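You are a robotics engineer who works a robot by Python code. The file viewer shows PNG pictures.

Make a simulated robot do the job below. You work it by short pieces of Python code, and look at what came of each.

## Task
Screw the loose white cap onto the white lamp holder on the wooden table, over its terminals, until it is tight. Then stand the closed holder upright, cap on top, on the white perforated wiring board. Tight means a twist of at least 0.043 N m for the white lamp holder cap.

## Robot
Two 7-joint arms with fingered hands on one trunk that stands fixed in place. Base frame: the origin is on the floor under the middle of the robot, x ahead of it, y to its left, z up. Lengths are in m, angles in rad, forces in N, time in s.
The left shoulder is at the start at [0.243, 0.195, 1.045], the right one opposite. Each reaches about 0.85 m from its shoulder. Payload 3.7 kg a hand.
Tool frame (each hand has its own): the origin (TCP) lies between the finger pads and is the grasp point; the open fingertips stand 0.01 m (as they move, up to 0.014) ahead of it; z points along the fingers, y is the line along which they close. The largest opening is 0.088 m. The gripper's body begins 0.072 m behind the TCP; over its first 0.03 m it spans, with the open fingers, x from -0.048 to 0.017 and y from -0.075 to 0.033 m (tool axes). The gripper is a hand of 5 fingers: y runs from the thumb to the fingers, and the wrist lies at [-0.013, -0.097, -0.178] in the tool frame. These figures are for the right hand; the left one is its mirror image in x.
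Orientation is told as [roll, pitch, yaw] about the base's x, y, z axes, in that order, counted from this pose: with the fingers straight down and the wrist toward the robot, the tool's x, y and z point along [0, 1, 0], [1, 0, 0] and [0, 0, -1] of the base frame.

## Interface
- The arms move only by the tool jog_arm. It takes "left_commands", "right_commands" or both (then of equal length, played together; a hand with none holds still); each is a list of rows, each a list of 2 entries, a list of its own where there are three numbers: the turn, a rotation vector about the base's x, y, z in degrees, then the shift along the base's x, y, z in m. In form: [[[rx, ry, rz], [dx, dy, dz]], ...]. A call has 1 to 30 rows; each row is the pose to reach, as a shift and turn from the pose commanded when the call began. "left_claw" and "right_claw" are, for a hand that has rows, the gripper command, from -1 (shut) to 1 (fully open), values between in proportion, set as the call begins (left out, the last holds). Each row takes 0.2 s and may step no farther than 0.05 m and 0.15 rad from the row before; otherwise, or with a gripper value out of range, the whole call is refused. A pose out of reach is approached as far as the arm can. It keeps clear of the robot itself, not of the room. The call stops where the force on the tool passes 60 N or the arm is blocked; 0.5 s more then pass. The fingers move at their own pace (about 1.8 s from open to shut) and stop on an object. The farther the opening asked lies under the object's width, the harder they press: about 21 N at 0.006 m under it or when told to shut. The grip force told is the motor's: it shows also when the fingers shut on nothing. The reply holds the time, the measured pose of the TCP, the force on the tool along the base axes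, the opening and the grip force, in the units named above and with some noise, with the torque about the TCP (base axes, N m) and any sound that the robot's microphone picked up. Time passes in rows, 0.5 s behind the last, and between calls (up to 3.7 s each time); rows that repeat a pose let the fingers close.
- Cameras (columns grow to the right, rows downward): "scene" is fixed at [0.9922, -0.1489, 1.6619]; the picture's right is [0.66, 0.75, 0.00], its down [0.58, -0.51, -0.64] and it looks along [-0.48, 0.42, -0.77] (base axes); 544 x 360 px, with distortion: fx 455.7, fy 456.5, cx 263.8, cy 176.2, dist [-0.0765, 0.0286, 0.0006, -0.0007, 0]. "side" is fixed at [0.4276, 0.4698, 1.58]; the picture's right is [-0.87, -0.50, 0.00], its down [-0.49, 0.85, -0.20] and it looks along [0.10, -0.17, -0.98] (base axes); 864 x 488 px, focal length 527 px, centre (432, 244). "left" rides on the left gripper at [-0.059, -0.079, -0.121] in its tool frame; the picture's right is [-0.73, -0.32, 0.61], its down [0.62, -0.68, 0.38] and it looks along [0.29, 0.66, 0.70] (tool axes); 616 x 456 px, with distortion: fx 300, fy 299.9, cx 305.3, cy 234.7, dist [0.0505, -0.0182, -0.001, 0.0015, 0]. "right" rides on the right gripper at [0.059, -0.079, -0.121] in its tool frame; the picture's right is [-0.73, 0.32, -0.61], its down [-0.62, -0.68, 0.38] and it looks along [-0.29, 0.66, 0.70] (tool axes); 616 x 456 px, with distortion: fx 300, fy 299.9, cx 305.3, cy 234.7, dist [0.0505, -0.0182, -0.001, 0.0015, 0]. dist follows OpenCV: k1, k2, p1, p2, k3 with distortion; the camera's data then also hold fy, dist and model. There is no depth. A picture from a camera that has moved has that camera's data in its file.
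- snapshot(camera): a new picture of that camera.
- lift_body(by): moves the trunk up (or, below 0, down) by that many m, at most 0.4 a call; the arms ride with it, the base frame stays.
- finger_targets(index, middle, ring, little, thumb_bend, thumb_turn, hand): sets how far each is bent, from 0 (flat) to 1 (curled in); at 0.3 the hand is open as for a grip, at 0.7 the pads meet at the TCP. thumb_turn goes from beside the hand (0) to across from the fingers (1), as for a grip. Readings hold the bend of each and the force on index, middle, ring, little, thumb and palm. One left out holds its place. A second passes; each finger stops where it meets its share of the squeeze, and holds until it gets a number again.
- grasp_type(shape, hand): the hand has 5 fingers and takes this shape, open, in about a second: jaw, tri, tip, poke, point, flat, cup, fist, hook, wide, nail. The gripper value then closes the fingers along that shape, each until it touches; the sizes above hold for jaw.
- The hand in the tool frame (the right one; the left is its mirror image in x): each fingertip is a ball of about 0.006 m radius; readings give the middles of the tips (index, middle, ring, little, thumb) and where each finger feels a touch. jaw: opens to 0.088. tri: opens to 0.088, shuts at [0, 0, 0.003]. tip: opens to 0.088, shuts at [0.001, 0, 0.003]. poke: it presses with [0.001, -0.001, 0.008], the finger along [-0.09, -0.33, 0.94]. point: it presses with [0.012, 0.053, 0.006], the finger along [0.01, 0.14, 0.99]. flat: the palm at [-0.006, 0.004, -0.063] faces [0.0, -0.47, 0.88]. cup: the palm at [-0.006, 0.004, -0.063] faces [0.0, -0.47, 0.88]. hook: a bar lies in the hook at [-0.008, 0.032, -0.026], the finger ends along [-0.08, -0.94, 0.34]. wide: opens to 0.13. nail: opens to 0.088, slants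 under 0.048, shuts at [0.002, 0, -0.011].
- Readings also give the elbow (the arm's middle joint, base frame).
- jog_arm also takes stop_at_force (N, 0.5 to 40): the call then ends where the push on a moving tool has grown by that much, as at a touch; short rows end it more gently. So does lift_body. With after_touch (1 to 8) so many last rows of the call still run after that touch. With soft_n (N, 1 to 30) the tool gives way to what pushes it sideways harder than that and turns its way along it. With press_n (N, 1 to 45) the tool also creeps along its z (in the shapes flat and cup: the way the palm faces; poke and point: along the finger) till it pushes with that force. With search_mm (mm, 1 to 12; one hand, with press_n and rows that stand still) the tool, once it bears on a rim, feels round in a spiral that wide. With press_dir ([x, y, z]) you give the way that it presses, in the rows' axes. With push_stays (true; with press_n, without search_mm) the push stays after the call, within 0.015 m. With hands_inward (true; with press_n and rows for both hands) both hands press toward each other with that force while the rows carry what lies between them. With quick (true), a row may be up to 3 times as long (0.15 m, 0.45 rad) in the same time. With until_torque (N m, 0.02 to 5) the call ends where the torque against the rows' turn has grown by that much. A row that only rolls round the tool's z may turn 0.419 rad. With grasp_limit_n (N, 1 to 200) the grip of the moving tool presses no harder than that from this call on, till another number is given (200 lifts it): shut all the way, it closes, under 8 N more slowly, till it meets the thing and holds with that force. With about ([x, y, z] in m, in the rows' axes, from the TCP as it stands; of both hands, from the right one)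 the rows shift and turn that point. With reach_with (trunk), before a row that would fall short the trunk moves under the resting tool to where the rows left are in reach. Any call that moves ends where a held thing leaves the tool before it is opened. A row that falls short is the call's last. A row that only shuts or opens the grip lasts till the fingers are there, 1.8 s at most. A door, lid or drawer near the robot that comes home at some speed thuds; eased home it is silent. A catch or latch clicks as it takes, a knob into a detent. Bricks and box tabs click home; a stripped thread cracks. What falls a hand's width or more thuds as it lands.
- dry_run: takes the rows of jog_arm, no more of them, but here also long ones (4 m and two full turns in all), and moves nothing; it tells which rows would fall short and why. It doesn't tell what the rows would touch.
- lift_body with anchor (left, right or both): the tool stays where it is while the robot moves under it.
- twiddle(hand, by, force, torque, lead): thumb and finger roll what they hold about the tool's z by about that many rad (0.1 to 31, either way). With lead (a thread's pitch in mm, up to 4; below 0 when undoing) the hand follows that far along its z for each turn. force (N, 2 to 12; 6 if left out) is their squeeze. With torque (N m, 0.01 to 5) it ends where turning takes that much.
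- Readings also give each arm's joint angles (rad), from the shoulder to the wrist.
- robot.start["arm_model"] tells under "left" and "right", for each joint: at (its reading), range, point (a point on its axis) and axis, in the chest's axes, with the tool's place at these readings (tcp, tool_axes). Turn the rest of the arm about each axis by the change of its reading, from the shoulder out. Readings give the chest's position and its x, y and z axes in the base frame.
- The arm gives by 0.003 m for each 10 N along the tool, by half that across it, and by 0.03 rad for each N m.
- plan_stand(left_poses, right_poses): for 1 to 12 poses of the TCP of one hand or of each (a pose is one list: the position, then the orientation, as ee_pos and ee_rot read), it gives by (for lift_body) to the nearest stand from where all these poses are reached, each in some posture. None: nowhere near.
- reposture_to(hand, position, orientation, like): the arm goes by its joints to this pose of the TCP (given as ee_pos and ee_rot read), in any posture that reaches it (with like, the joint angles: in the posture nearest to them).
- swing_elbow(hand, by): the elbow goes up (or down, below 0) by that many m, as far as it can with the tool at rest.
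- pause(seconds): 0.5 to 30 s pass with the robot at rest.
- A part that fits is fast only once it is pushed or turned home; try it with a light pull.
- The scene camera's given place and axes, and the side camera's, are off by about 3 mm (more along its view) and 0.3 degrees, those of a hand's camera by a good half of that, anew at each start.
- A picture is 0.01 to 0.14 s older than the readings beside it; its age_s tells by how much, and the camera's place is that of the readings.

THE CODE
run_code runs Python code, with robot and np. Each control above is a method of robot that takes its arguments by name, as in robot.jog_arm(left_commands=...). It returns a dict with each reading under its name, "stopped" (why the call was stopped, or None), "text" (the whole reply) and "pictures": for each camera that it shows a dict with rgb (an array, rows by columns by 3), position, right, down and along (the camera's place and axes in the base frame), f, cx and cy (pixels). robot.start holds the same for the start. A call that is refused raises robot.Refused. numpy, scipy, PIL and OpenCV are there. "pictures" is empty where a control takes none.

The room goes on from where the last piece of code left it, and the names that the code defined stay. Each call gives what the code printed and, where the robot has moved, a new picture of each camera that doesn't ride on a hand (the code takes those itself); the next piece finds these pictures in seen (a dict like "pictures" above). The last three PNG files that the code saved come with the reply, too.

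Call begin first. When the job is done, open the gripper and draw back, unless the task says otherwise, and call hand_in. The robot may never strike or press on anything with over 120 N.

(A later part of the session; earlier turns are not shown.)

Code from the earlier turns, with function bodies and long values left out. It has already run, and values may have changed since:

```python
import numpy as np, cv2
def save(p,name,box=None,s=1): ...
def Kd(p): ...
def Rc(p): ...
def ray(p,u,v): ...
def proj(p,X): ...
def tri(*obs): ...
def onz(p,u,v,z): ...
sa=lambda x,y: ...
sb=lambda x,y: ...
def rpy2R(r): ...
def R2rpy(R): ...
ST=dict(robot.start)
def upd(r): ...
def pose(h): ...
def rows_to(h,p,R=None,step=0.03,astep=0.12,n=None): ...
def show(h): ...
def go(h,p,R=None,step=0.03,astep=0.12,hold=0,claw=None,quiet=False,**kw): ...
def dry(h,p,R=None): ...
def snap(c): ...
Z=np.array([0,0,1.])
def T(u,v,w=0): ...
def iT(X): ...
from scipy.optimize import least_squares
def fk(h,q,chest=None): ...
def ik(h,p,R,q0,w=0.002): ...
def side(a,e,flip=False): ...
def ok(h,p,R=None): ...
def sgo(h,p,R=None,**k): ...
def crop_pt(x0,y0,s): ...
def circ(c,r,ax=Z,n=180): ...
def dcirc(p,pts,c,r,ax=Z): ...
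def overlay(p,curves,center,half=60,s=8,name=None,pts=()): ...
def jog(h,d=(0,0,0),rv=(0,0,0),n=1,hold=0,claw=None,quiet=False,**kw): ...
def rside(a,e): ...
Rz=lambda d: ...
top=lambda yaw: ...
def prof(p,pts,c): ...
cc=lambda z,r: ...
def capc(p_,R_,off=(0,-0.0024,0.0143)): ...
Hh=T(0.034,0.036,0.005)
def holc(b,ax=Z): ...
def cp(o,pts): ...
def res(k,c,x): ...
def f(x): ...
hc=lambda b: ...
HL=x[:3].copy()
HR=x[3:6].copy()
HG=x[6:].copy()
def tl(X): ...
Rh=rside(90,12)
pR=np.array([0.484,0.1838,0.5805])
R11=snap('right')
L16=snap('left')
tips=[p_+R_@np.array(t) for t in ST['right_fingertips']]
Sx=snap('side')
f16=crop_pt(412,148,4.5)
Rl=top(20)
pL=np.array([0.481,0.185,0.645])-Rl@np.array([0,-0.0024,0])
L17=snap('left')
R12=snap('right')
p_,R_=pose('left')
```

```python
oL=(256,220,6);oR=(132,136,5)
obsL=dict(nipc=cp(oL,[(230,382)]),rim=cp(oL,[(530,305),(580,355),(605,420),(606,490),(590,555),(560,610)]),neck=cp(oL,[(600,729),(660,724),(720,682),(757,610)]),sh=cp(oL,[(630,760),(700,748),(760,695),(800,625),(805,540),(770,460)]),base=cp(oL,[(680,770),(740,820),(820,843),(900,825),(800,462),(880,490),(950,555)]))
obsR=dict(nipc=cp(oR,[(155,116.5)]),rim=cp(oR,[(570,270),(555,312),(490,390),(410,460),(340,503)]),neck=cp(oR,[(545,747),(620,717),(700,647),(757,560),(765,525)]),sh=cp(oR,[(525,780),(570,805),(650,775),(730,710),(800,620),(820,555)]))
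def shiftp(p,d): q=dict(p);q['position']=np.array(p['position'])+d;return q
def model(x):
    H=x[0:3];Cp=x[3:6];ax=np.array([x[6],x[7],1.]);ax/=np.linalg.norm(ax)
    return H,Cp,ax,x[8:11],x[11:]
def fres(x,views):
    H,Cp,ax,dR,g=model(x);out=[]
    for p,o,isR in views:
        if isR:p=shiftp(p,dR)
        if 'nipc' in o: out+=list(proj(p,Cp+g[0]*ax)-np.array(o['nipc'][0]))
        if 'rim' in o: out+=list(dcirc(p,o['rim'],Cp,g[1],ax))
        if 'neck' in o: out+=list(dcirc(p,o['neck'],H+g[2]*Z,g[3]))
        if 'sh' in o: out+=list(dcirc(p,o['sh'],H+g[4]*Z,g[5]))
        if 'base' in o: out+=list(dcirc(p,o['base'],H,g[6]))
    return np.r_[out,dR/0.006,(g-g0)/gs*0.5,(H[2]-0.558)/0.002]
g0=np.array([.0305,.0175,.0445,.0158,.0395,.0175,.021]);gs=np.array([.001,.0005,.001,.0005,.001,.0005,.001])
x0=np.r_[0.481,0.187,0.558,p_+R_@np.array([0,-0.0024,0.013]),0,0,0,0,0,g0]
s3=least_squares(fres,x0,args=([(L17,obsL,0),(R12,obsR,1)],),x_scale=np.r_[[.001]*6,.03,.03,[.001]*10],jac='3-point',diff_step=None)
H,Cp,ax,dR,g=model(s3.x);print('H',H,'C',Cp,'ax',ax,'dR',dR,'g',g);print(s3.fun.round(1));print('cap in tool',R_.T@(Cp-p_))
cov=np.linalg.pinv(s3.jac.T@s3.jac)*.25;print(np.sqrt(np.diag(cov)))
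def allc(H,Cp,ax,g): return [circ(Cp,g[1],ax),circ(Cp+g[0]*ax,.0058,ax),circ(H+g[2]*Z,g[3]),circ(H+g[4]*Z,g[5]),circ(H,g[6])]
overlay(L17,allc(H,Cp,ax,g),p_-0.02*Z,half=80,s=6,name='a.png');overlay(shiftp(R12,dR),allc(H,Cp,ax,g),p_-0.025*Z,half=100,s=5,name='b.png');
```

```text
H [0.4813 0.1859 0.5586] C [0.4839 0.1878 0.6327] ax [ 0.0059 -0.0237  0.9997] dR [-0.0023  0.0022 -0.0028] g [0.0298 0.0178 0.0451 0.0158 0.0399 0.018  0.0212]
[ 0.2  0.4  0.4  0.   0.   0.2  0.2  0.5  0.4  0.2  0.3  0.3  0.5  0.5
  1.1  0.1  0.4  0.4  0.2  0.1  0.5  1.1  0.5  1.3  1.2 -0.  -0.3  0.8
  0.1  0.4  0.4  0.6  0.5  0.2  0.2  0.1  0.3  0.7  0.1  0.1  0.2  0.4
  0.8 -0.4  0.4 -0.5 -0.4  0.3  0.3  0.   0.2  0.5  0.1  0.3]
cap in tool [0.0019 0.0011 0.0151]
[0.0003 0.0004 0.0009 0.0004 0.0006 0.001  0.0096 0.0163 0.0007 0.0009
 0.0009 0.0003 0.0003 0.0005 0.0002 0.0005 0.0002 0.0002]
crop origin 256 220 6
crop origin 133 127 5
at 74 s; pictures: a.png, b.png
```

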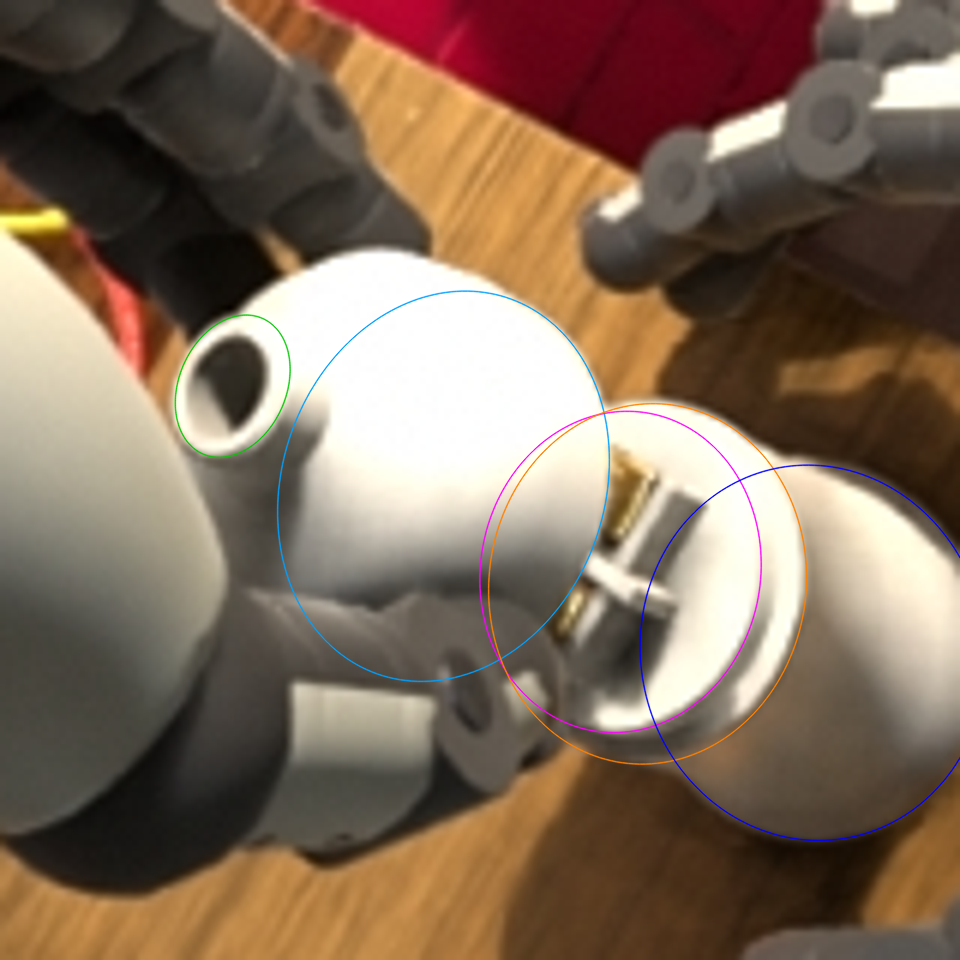

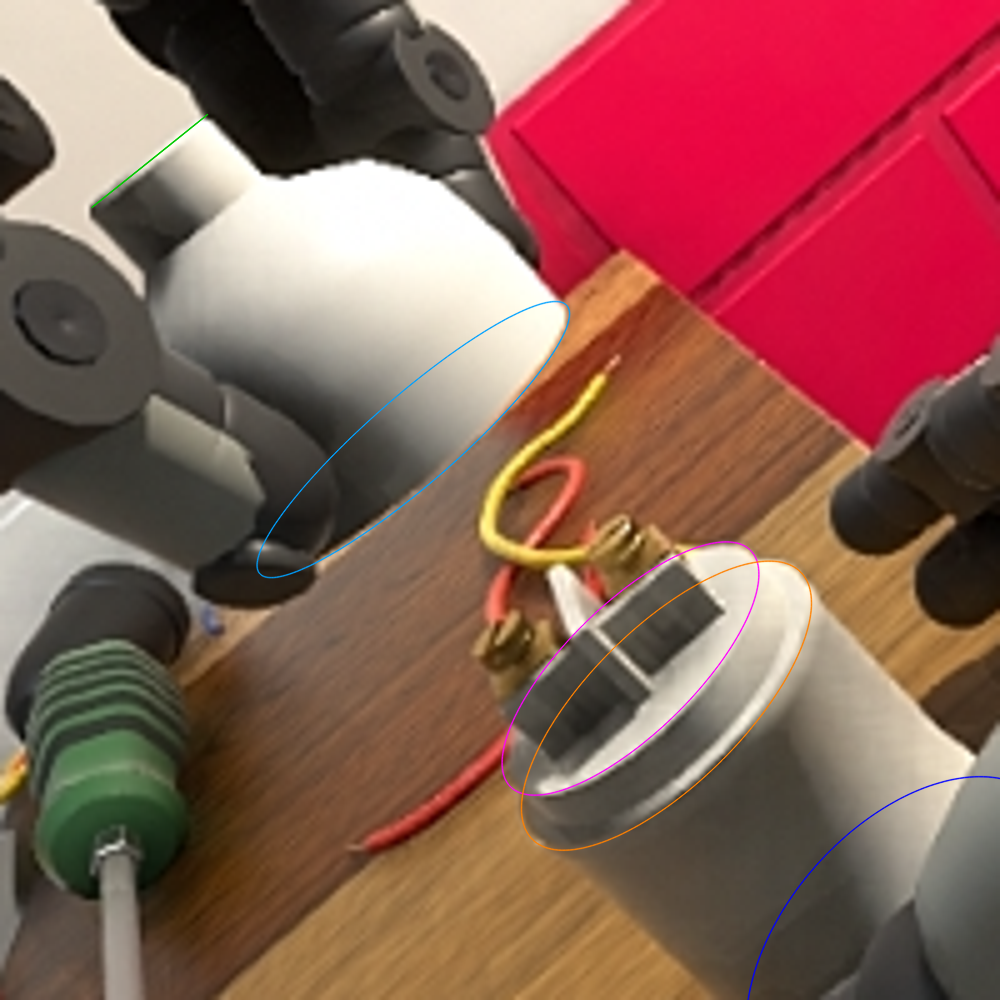

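```python
ctool=R_.T@(Cp-p_)
jog('left',(-0.0026,-0.0019,-0.012),n=4,hold=1)
jog('left',(0,0,-0.0135),n=7,hold=2,stop_at_force=2)
L18=snap('left');R13=snap('right');p_,R_=pose('left');Cp=p_+R_@ctool;print(Cp,H)
overlay(L18,allc(H,Cp,ax,g),p_-0.015*Z,half=70,s=7,name='a.png');overlay(shiftp(R13,dR),allc(H,Cp,ax,g),p_-0.015*Z,half=70,s=7,name='b.png');
```

```text
left pos [0.4802, 0.1831, 0.6351] rot [0.003, -0.004, 0.35] F [-0.4, 1.5, -0.6] T [-0.03, -0.05, -0.03] w 0.0255 g 4.5 ff [2.7, 3.0, 0.0, 0.1, 5.2, 0.0] 
   q [0.445, 0.73, -0.848, 2.058, -0.188, -1.33, 1.405] elbow [0.2002, 0.4011, 0.8663] stopped None
  >> left joints allow a turn about the tool's z of: [1.396, -2.094]
left pos [0.4808, 0.1842, 0.6195] rot [0.003, -0.003, 0.35] F [0.2, -0.2, -0.3] T [0.02, -0.02, -0.01] w 0.0255 g 3.8 ff [2.8, 3.0, 0.0, 0.0, 5.2, 0.1] 
   q [0.438, 0.714, -0.853, 2.011, -0.208, -1.293, 1.414] elbow [0.1937, 0.3956, 0.8615] stopped None
  >> left joints allow a turn about the tool's z of: [1.396, -2.094]
[0.4812 0.1864 0.6044] [0.4813 0.1859 0.5586]
crop origin 263 229 7
crop origin 188 187 7
at 77 s; pictures: scene, side, a.png, b.png
```

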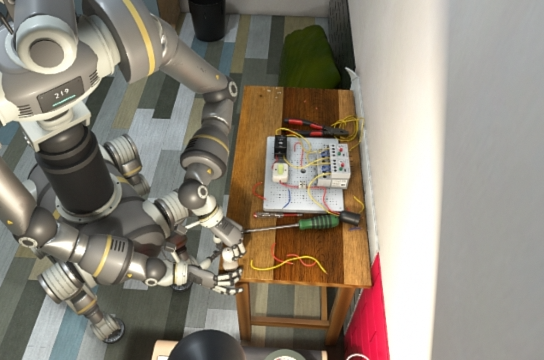

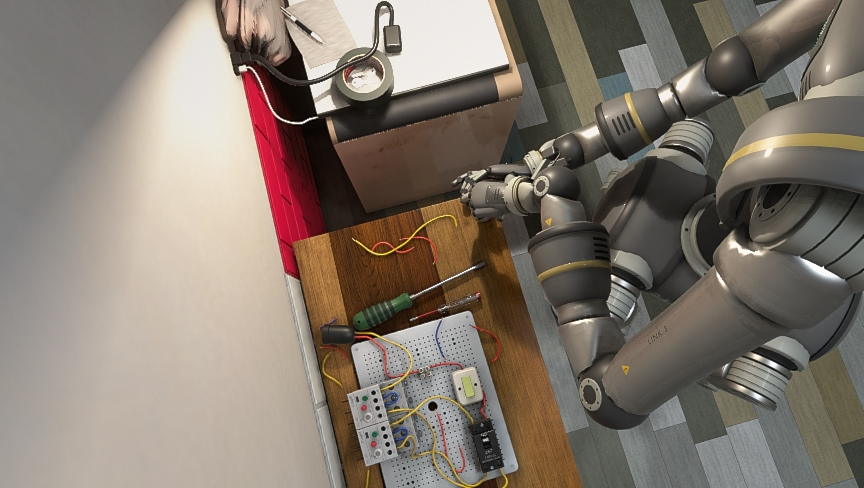

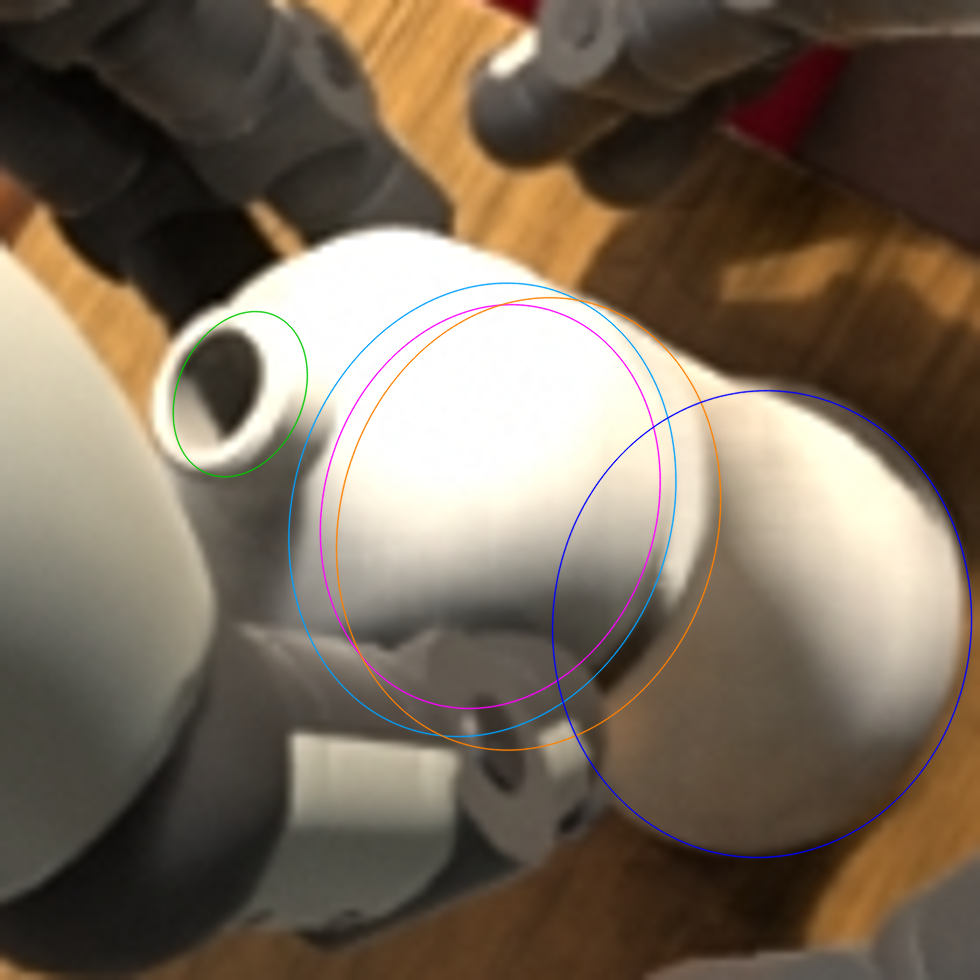

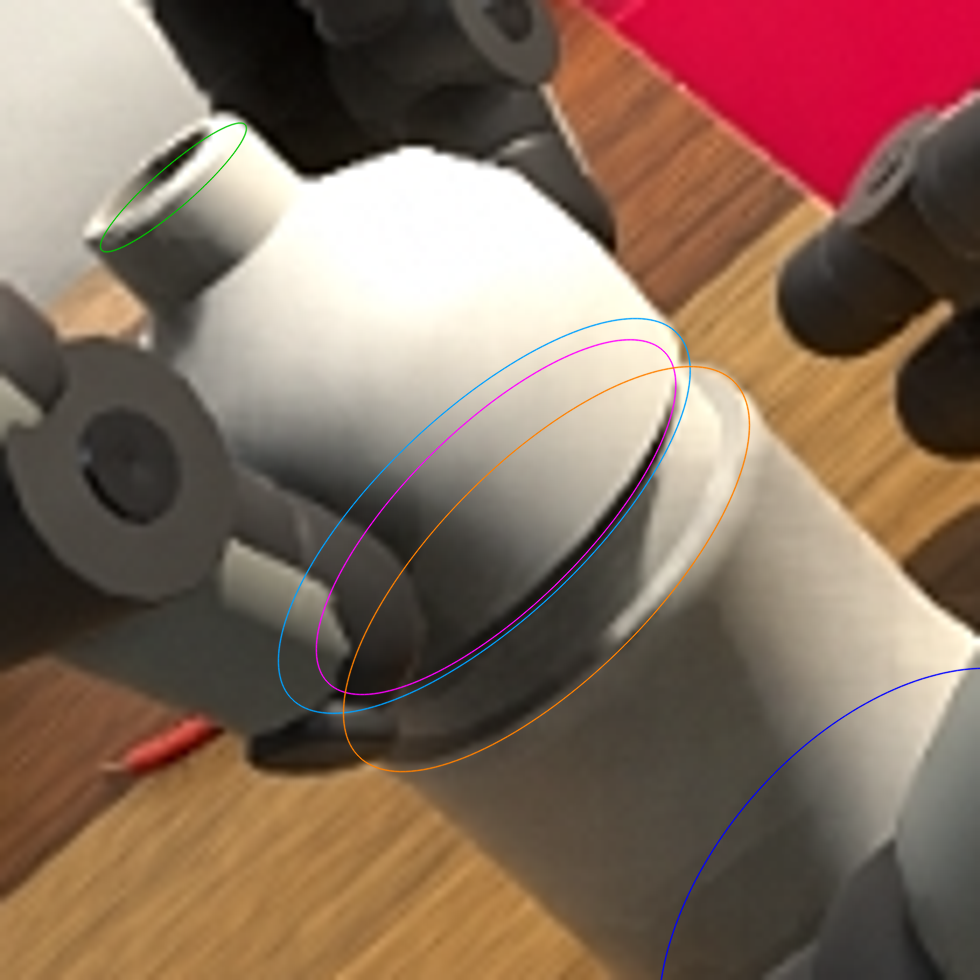

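```python
jog('left',(0,0,-0.009),n=18,stop_at_force=2.0)
r=upd(robot.pause(seconds=1));show('left');print(ST['left_mean force'])
L19=snap('left');R14=snap('right');p_,R_=pose('left');Cp=p_+R_@ctool;print(Cp,H)
overlay(L19,allc(H,Cp,ax,g)[3:],H+0.045*Z,half=70,s=7,name='a.png');overlay(shiftp(R14,dR),allc(H,Cp,ax,g)[3:],H+0.045*Z,half=70,s=7,name='b.png');
```

```text
left pos [0.4816, 0.1858, 0.616] rot [0.003, -0.003, 0.35] F [0.4, 0.0, 0.2] T [0.01, 0.04, 0.0] w 0.0264 g 4.8 ff [2.7, 2.8, 0.1, 0.1, 5.4, 0.0] 
   q [0.438, 0.71, -0.853, 2.0, -0.211, -1.285, 1.415] elbow [0.1947, 0.3957, 0.8644] stopped stopped in row 11 (left hand): the force on the tool changed by as much as was asked; the commanded pose now lies on the row's line, as far along as the tool got
  >> left joints allow a turn about the tool's z of: [1.396, -2.094]
  >> stopped in row 11 (left hand): the force on the tool changed by as much as was asked; the commanded pose now lies on the row's line, as far along as the tool got
left pos [0.4818, 0.1857, 0.6162] rot [0.003, -0.003, 0.35] F [0.0, 0.2, -0.4] T [-0.05, -0.01, -0.03] w 0.0255 g 4.5 ff [2.4, 2.8, 0.0, 0.0, 5.2, 0.1] 
   q [0.438, 0.71, -0.853, 2.0, -0.211, -1.285, 1.415] elbow [0.1947, 0.3957, 0.8644] stopped None
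[-0.14, 0.2, 0.08]
[0.4822 0.1879 0.6011] [0.4813 0.1859 0.5586]
crop origin 260 227 7
crop origin 187 188 7
at 81 s; pictures: scene, side, a.png, b.png
```

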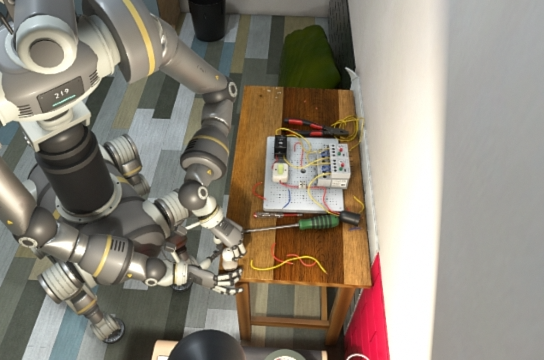

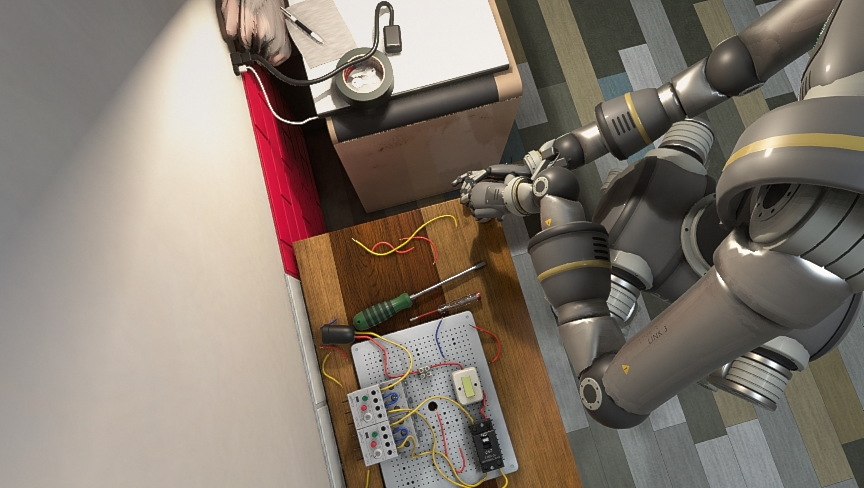

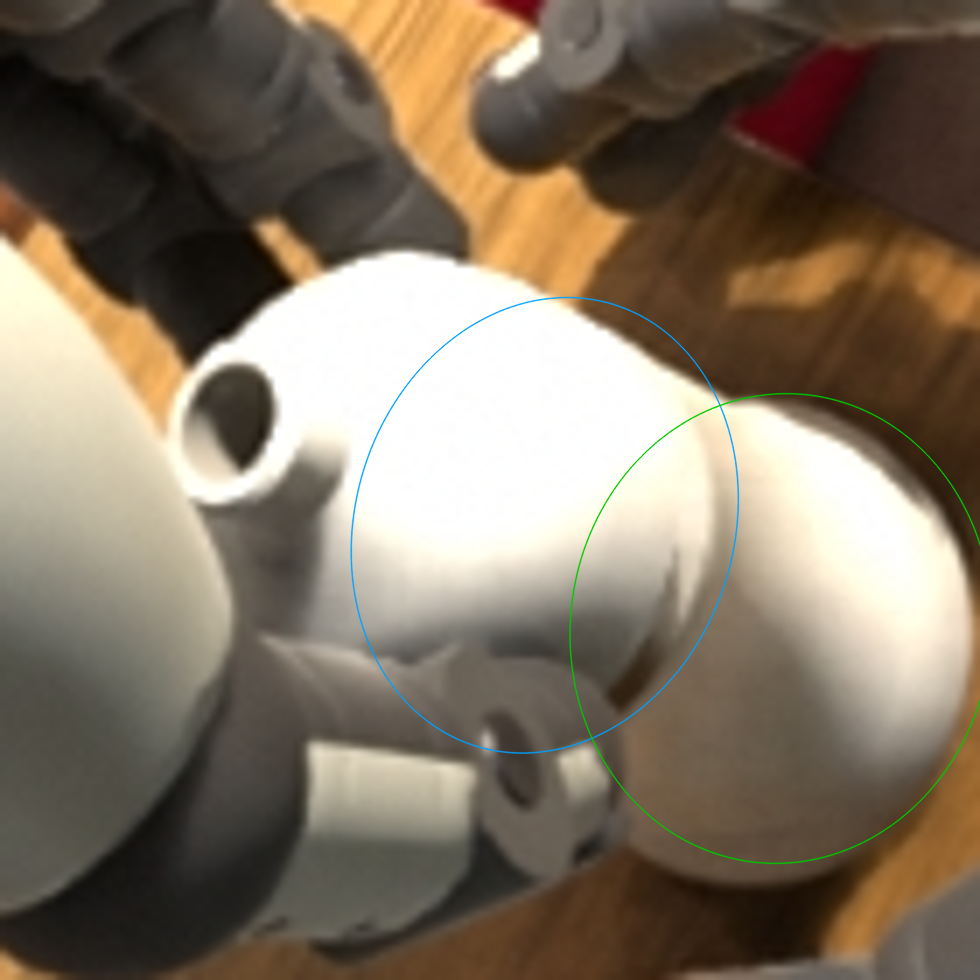

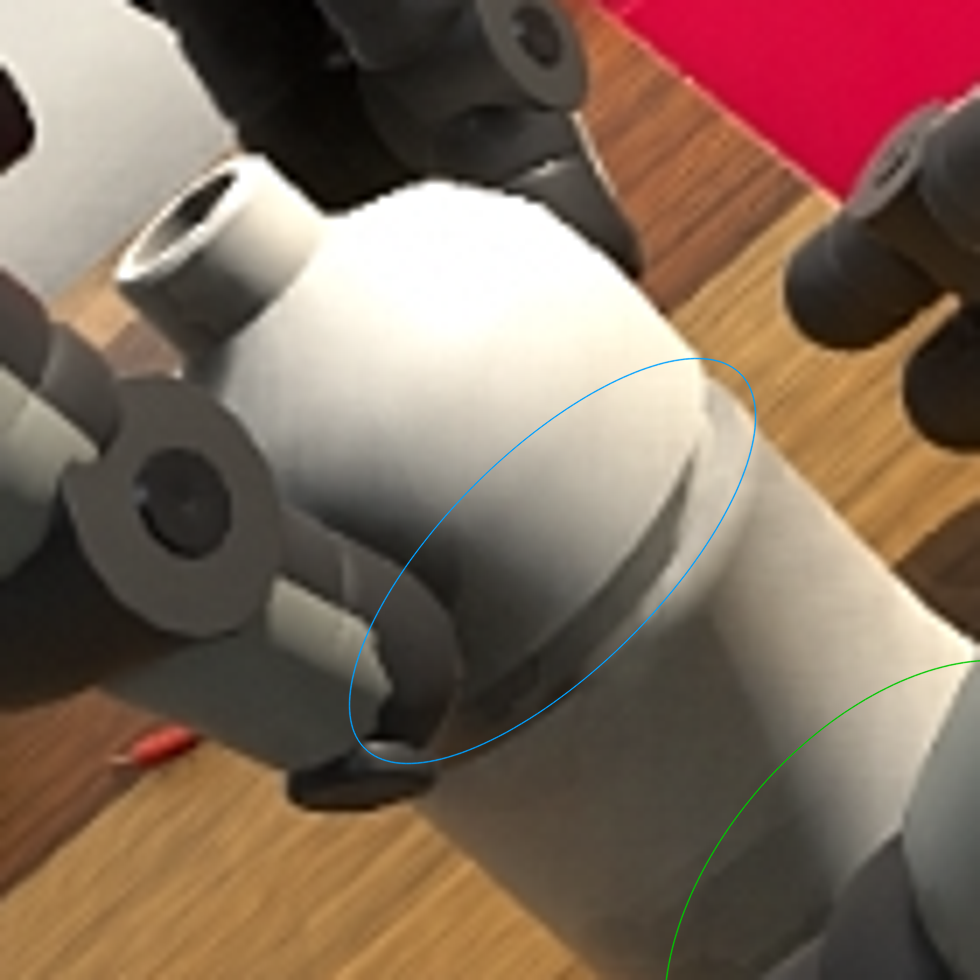

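```python
r=upd(robot.finger_targets(index=0.7,middle=0.7,thumb_bend=0.7,hand='right'));print(ST['right_bend'],ST['right_finger forces'])
for i in range(4):
    r=upd(robot.pause(seconds=1));print(ST['right_bend'],ST['right_finger forces'],ST['right_mean force'],ST['left_mean force'])
print(ST['right_fingertips'],ST.get('right_touch'))
L20=snap('left');R15=snap('right')
overlay(L20,allc(H,Cp,ax,g)[3:],H+0.045*Z,half=90,s=5,name='a.png');overlay(shiftp(R15,dR),allc(H,Cp,ax,g)[3:],H+0.04*Z,half=90,s=5,name='b.png');
```

```text
[0.48, 0.45, 0.09, 0.04, 0.33, 0.99] [0.0, 0.0, 0.1, 0.0, 3.3, 0.0]
[0.52, 0.48, 0.09, 0.04, 0.35, 0.99] [0.9, 0.9, 0.0, 0.1, 4.5, 0.0] [-2.97, -0.28, -0.08] [3.15, 0.24, 0.91]
[0.52, 0.48, 0.09, 0.04, 0.35, 0.99] [1.1, 0.8, 0.0, 0.1, 4.5, 0.1] [-2.38, -0.09, -0.19] [2.98, 0.25, 1.05]
[0.52, 0.48, 0.09, 0.04, 0.35, 0.99] [1.0, 0.9, 0.0, 0.0, 4.4, 0.0] [-2.41, -0.05, 0.23] [2.58, 0.1, 1.02]
[0.52, 0.48, 0.09, 0.04, 0.35, 0.99] [0.9, 0.9, 0.0, 0.1, 4.5, 0.1] [-2.7, -0.17, -0.07] [2.87, 0.35, 1.17]
[[0.0066, 0.0239, 0.0054], [-0.0098, 0.0286, 0.0067], [-0.0271, 0.0741, -0.0132], [-0.0439, 0.0622, -0.0296], [0.0012, -0.0212, 0.0061]] [[0.0047, 0.0189, 0.0057], [-0.0107, 0.0234, 0.0058], None, None, [0.0016, -0.0166, 0.0056]]
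crop origin 239 210 5
crop origin 176 170 5
at 86 s; pictures: scene, side, a.png, b.png
```

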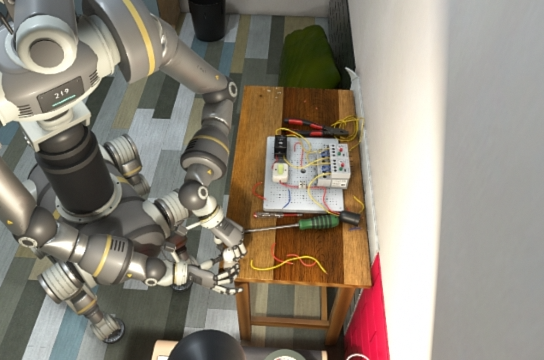

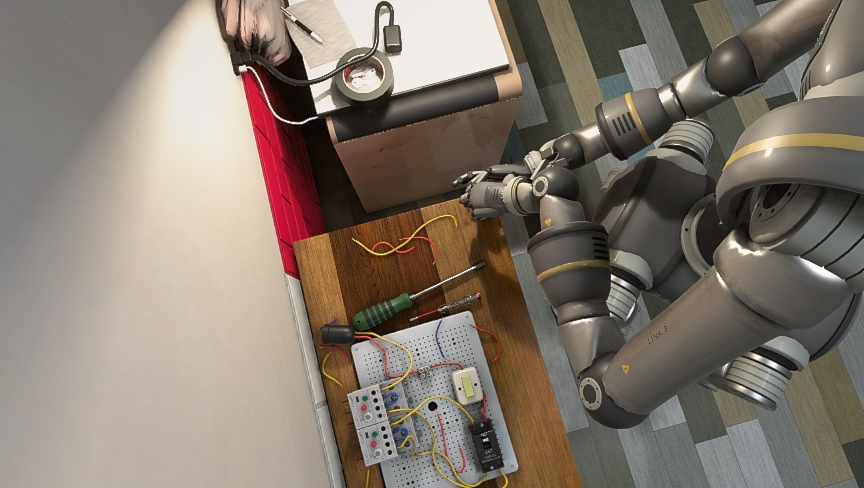

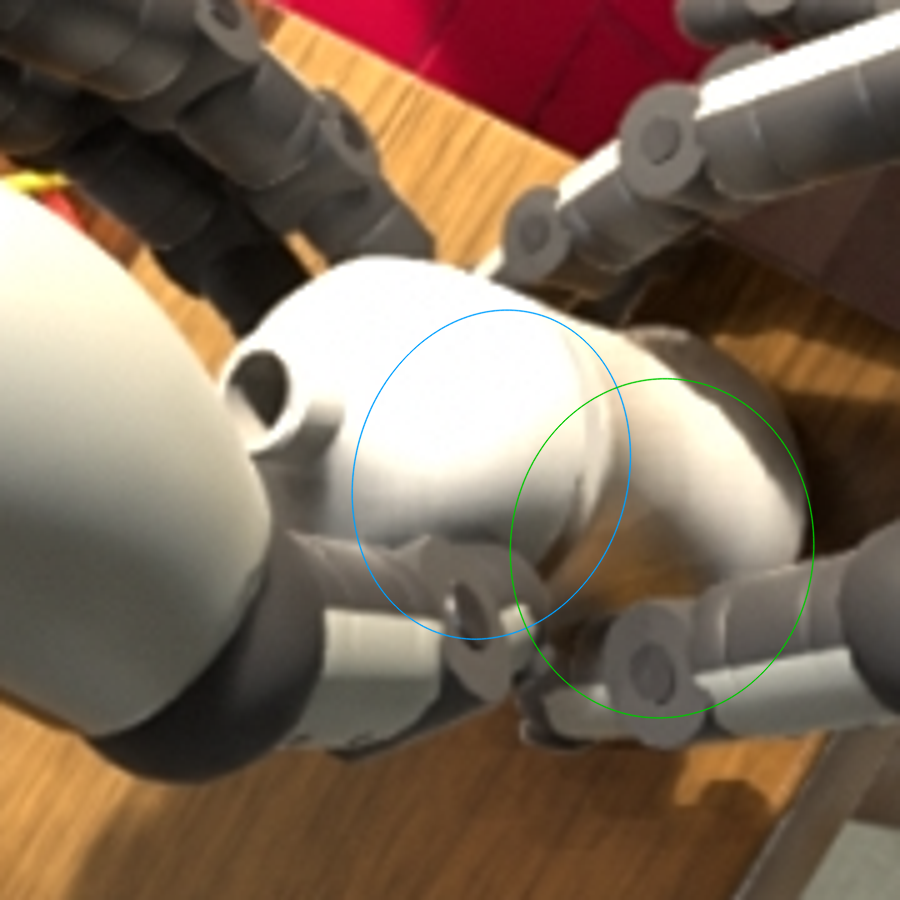

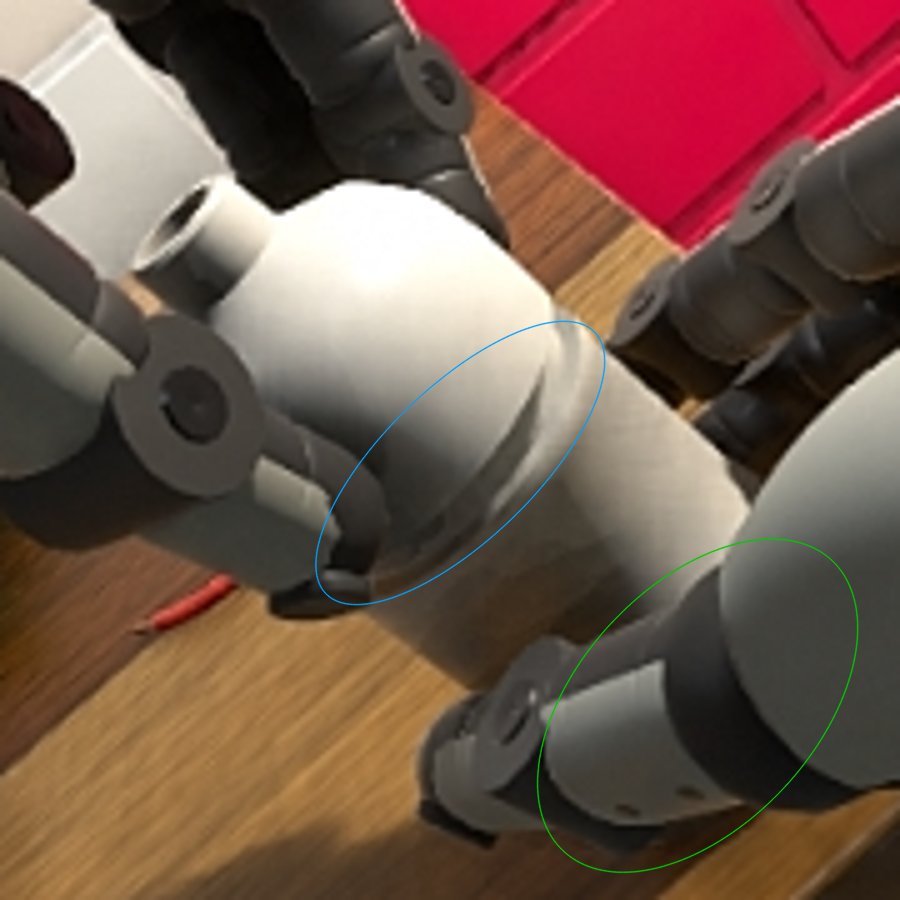

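```python
for i in range(2):
    jog('right',(-0.002,0,0),n=2,hold=4,quiet=True)
    print(ST['right_ee_pos'],ST['right_finger forces'],ST.get('right_mean force'),ST.get('left_mean force'),ST['left_force'],ST['right_fingertips'])
L20=snap('left');R15=snap('right')
overlay(L20,allc(H,Cp,ax,g)[3:],H+0.045*Z,half=90,s=5,name='a.png');overlay(shiftp(R15,dR),allc(H,Cp,ax,g)[3:],H+0.04*Z,half=90,s=5,name='b.png');
```

```text
>> right joints allow a turn about the tool's z of: [2.618, -0.524]
[0.4811, 0.1802, 0.5808] [0.9, 0.9, 0.1, 0.1, 4.2, 0.0] [-2.27, 0.01, 0.33] [2.48, -0.4, 1.61] [3.1, -0.5, 2.1] [[0.0066, 0.0239, 0.0054], [-0.0098, 0.0286, 0.0067], [-0.0271, 0.0741, -0.0132], [-0.0439, 0.0622, -0.0296], [0.0002, -0.0203, 0.0061]]
  >> right joints allow a turn about the tool's z of: [2.618, -0.524]
[0.4792, 0.1806, 0.5795] [1.4, 1.1, 0.0, 0.0, 3.6, 0.0] [-1.35, -0.08, -0.1] [1.44, 0.03, 1.79] [0.7, 0.3, 1.1] [[0.0066, 0.0239, 0.0054], [-0.0098, 0.0286, 0.0067], [-0.0271, 0.0741, -0.0132], [-0.0439, 0.0622, -0.0296], [0.0002, -0.0203, 0.0061]]
crop origin 239 209 5
crop origin 177 167 5
at 89 s; pictures: scene, side, a.png, b.png
```

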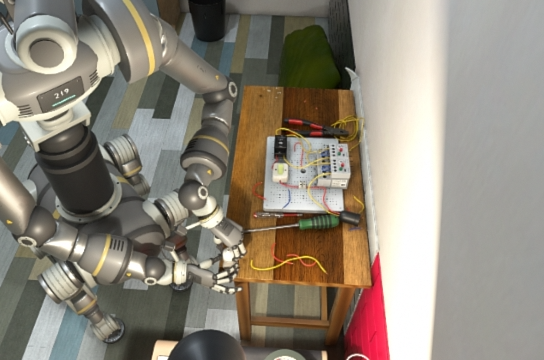

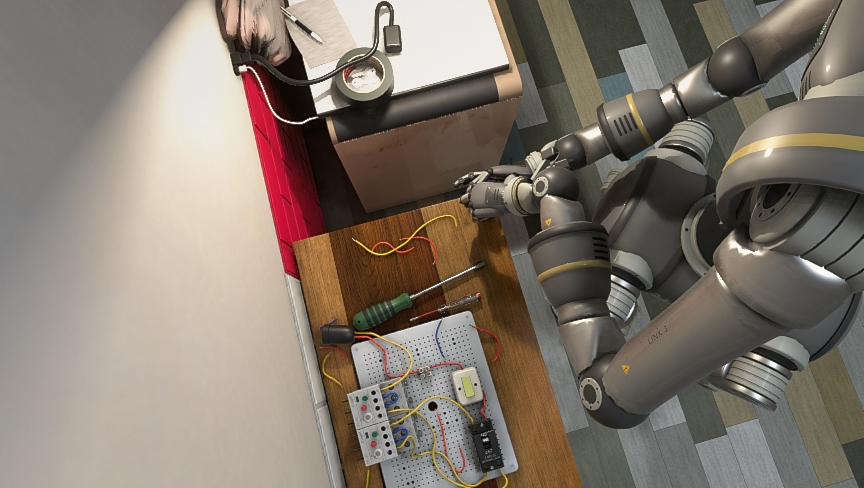

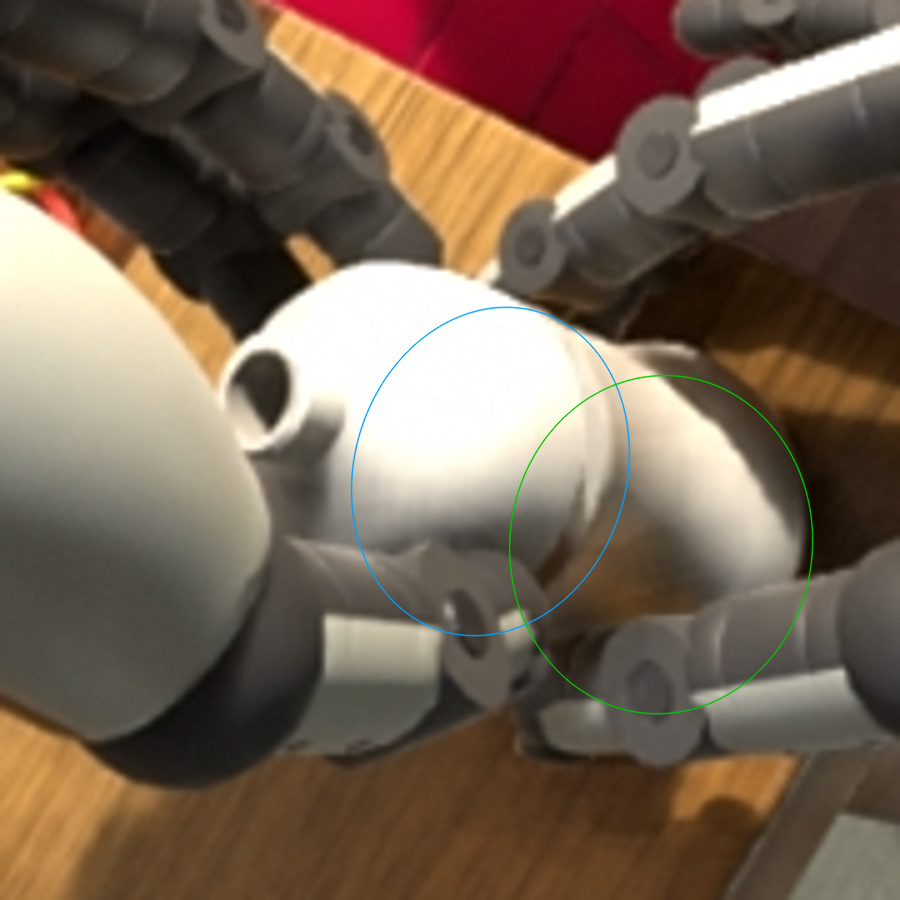

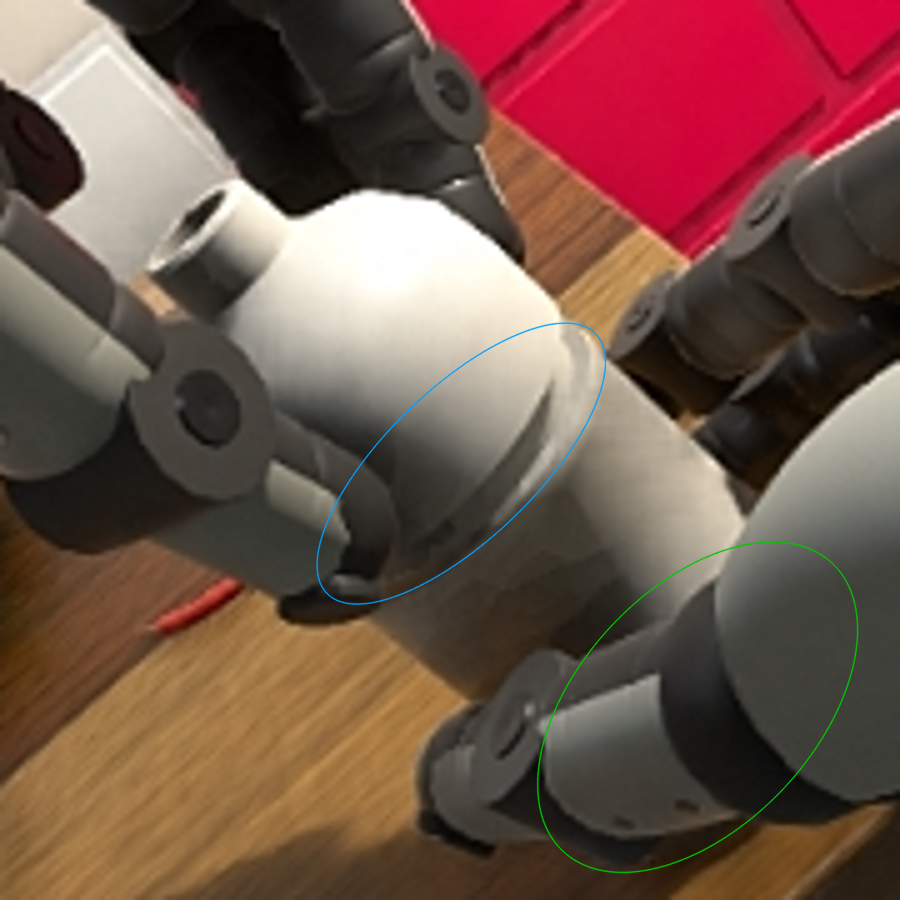

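```python
for i in range(2):
    jog('right',(-0.002,0,0),n=2,hold=4,quiet=True)
    print(ST['right_ee_pos'],ST['right_finger forces'],ST.get('right_mean force'),ST.get('left_mean force'),ST['left_finger forces'],ST['right_fingertips'])
L20=snap('left');R15=snap('right')
overlay(L20,allc(H,Cp,ax,g)[3:],H+0.045*Z,half=90,s=5,name='a.png');overlay(shiftp(R15,dR),allc(H,Cp,ax,g)[3:],H+0.04*Z,half=90,s=5,name='b.png');
Sc=snap('scene');overlay(Sc,[np.array([H,H+0.08*Z])],H+0.04*Z,half=30,s=12,name='c.png');
```

```text
>> right joints allow a turn about the tool's z of: [2.793, -0.524]
[0.4783, 0.1808, 0.5817] [1.6, 0.9, 0.1, 0.0, 3.5, 0.1] [-0.82, 0.1, 0.18] [0.86, 0.09, 0.9] [2.9, 3.4, 0.0, 0.0, 4.8, 0.0] [[0.0058, 0.0255, 0.0063], [-0.0098, 0.0286, 0.0067], [-0.0271, 0.0741, -0.0132], [-0.0439, 0.0622, -0.0296], [0.002, -0.0198, 0.0058]]
  >> right joints allow a turn about the tool's z of: [2.793, -0.524]
[0.4756, 0.1807, 0.581] [2.1, 1.3, 0.0, 0.1, 3.1, 0.0] [0.23, 0.23, -0.07] [-0.02, -0.3, 0.88] [2.5, 3.1, 0.1, 0.0, 5.3, 0.1] [[0.0058, 0.0255, 0.0063], [-0.0098, 0.0286, 0.0067], [-0.0271, 0.0741, -0.0132], [-0.0439, 0.0622, -0.0296], [0.0021, -0.0189, 0.0063]]
crop origin 239 208 5
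crop origin 182 161 5
crop origin 200 226 12
at 91 s; pictures: scene, side, a.png, b.png, c.png
```

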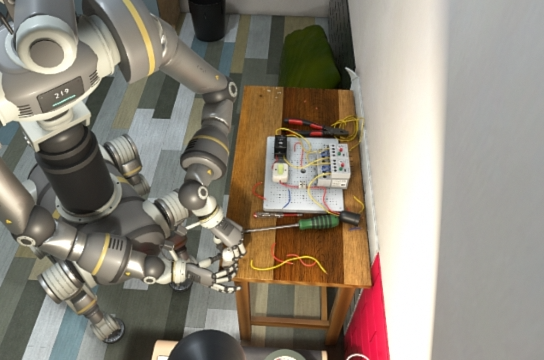

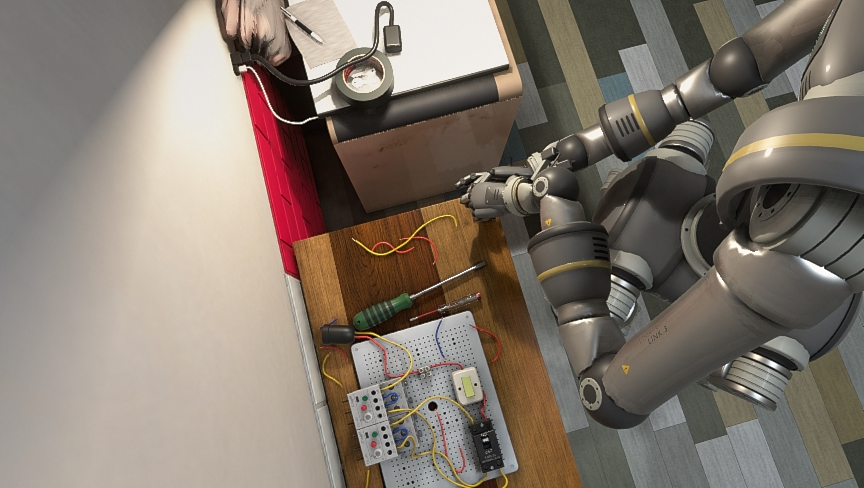

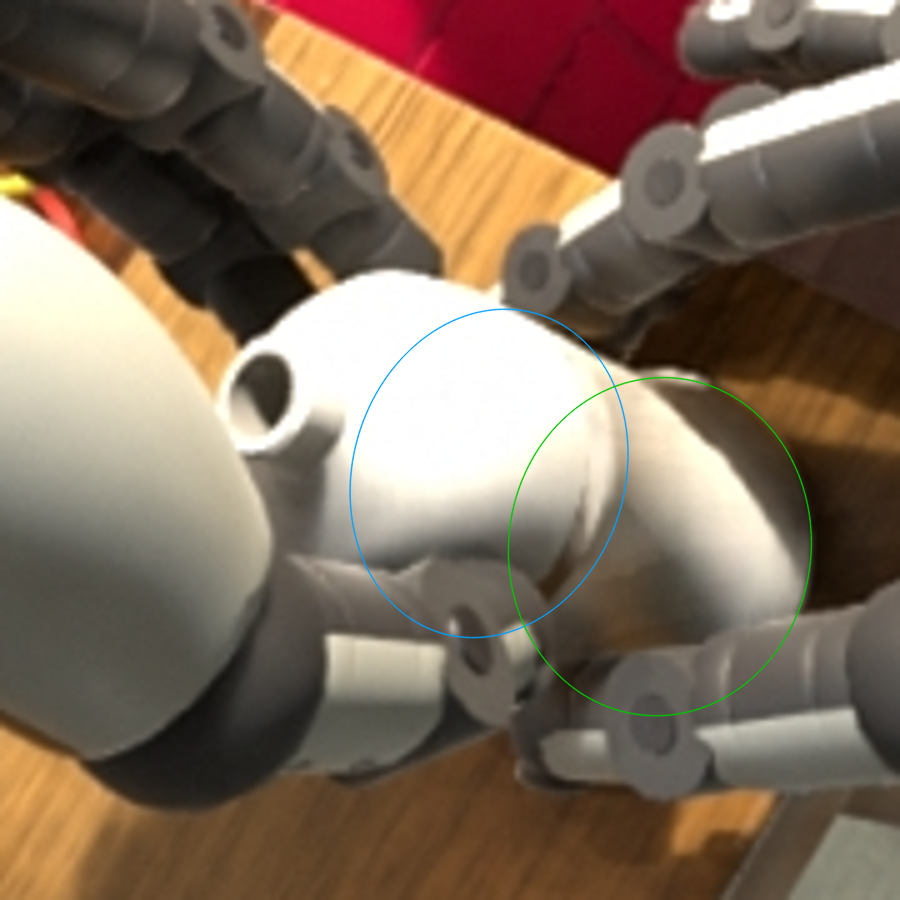

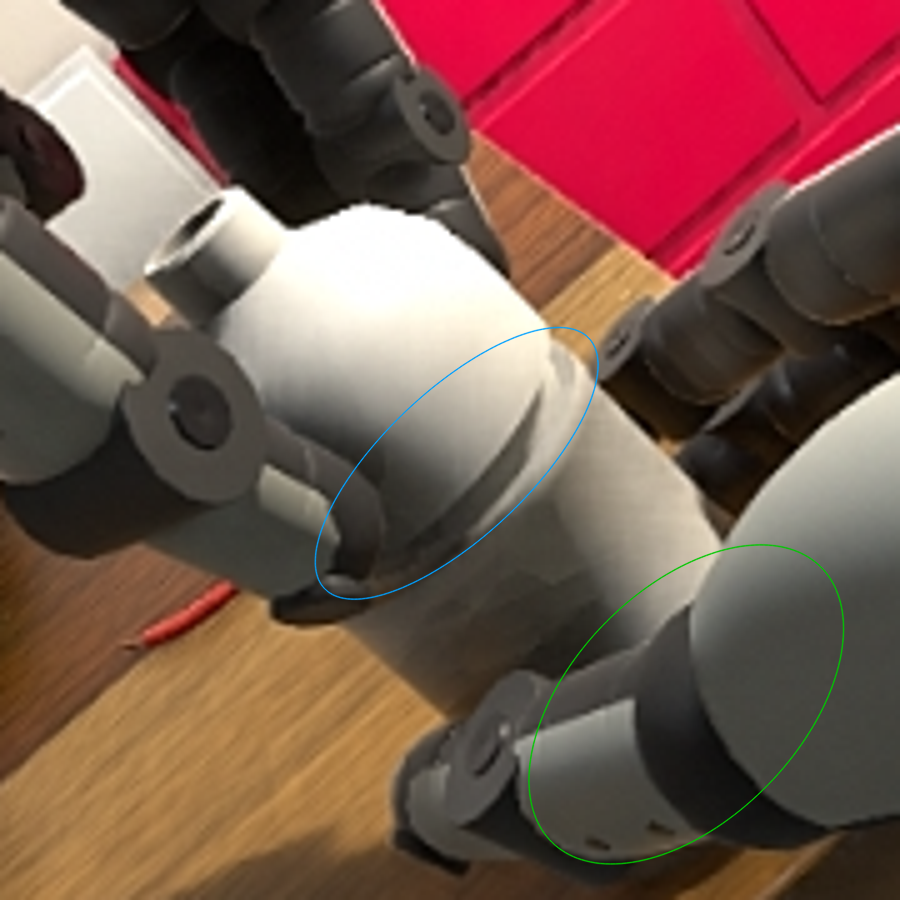

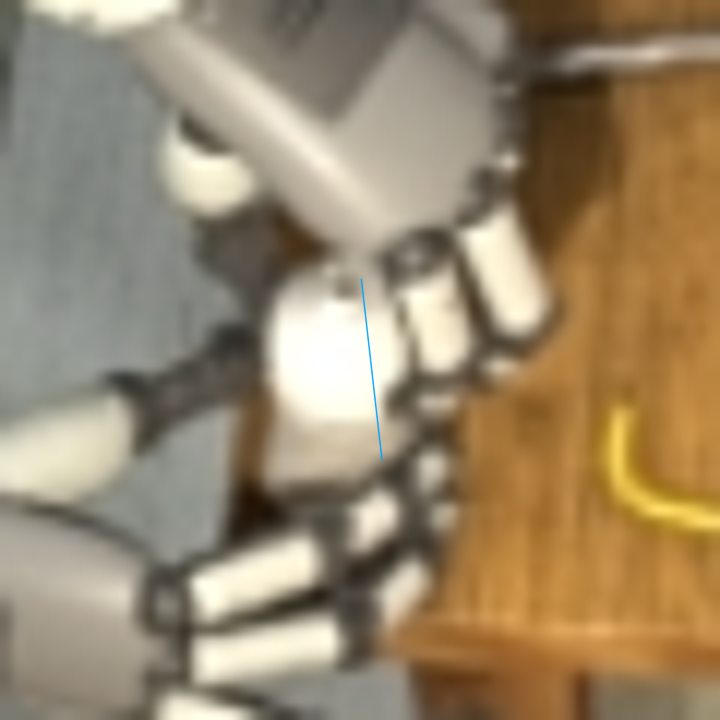

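```python
def look(tag=''):
    global Lx,Rx
    Lx=snap('left');Rx=snap('right')
    overlay(Lx,[],H+0.045*Z,half=80,s=5,name='a.png');overlay(shiftp(Rx,dR),[],H+0.045*Z,half=70,s=6,name='b.png')
def meanT(n=8,dt=0.5):
    A=[]
    for i in range(n):
        r=upd(robot.pause(seconds=dt));A.append(r['left_ft_torque']+r['right_ft_torque']+r['left_mean force']+r['right_mean force'] if isinstance(r['left_ft_torque'],list) else np.r_[r['left_ft_torque'],r['right_ft_torque'],r['left_mean force'],r['right_mean force']])
    A=np.array(A);m=A.mean(0);print('Tl',m[:3].round(3),'Tr',m[3:6].round(3),'Fl',m[6:9].round(2),'Fr',m[9:].round(2),'sd',A.std(0)[[2,5]].round(3));return m
p_,R_=pose('left');ab=R_@np.array([0,-0.002,0.0])
print(robot.dry_run(left_commands=[[[0,0,-5*i],[0,0,0]] for i in range(1,15)])['text'])
r=jog('left',rv=(0,0,-70),n=14,hold=1,about=list(ab),press_n=2.5,until_torque=0.08)
show('right');print(ST['left_fingertips']);look()
```

```text
every row is in reach
left fingertips at the last pose, as now bent (base frame): [[0.487, 0.166, 0.613], [0.498, 0.175, 0.614], [0.495, 0.201, 0.67], [0.501, 0.207, 0.675], [0.466, 0.202, 0.615]]
left pos [0.4815, 0.1818, 0.6162] rot [0.004, 0.001, -0.868] F [0.1, -0.5, 3.5] T [0.0, -0.04, -0.02] w 0.0254 g 5.8 ff [3.3, 4.4, 0.1, 0.0, 6.8, 0.1] 
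   q [0.939, 1.051, -1.386, 1.887, 0.546, -0.419, 0.312] elbow [0.2719, 0.4703, 0.9678] stopped None
  >> left joints allow a turn about the tool's z of: [0.175, -3.316]
right pos [0.4755, 0.1809, 0.5811] rot [1.363, 0.003, -0.007] F [0.0, 1.0, 0.9] T [0.01, 0.03, -0.04] w 0.029 g 3.2 ff [2.1, 1.2, 0.0, 0.1, 2.9, 0.0] 
   q [0.504, -0.002, -0.864, 0.948, -0.126, 0.424, 1.593] elbow [0.2157, -0.1698, 0.8019] stopped None
[[-0.007, 0.018, 0.004], [0.0074, 0.0186, 0.0025], [0.0211, -0.0041, -0.0545], [0.0308, -0.0054, -0.0588], [-0.0011, -0.0232, 0.003]]
crop origin 246 226 5
crop origin 195 174 6
at 94 s; pictures: scene, side, a.png, b.png
```

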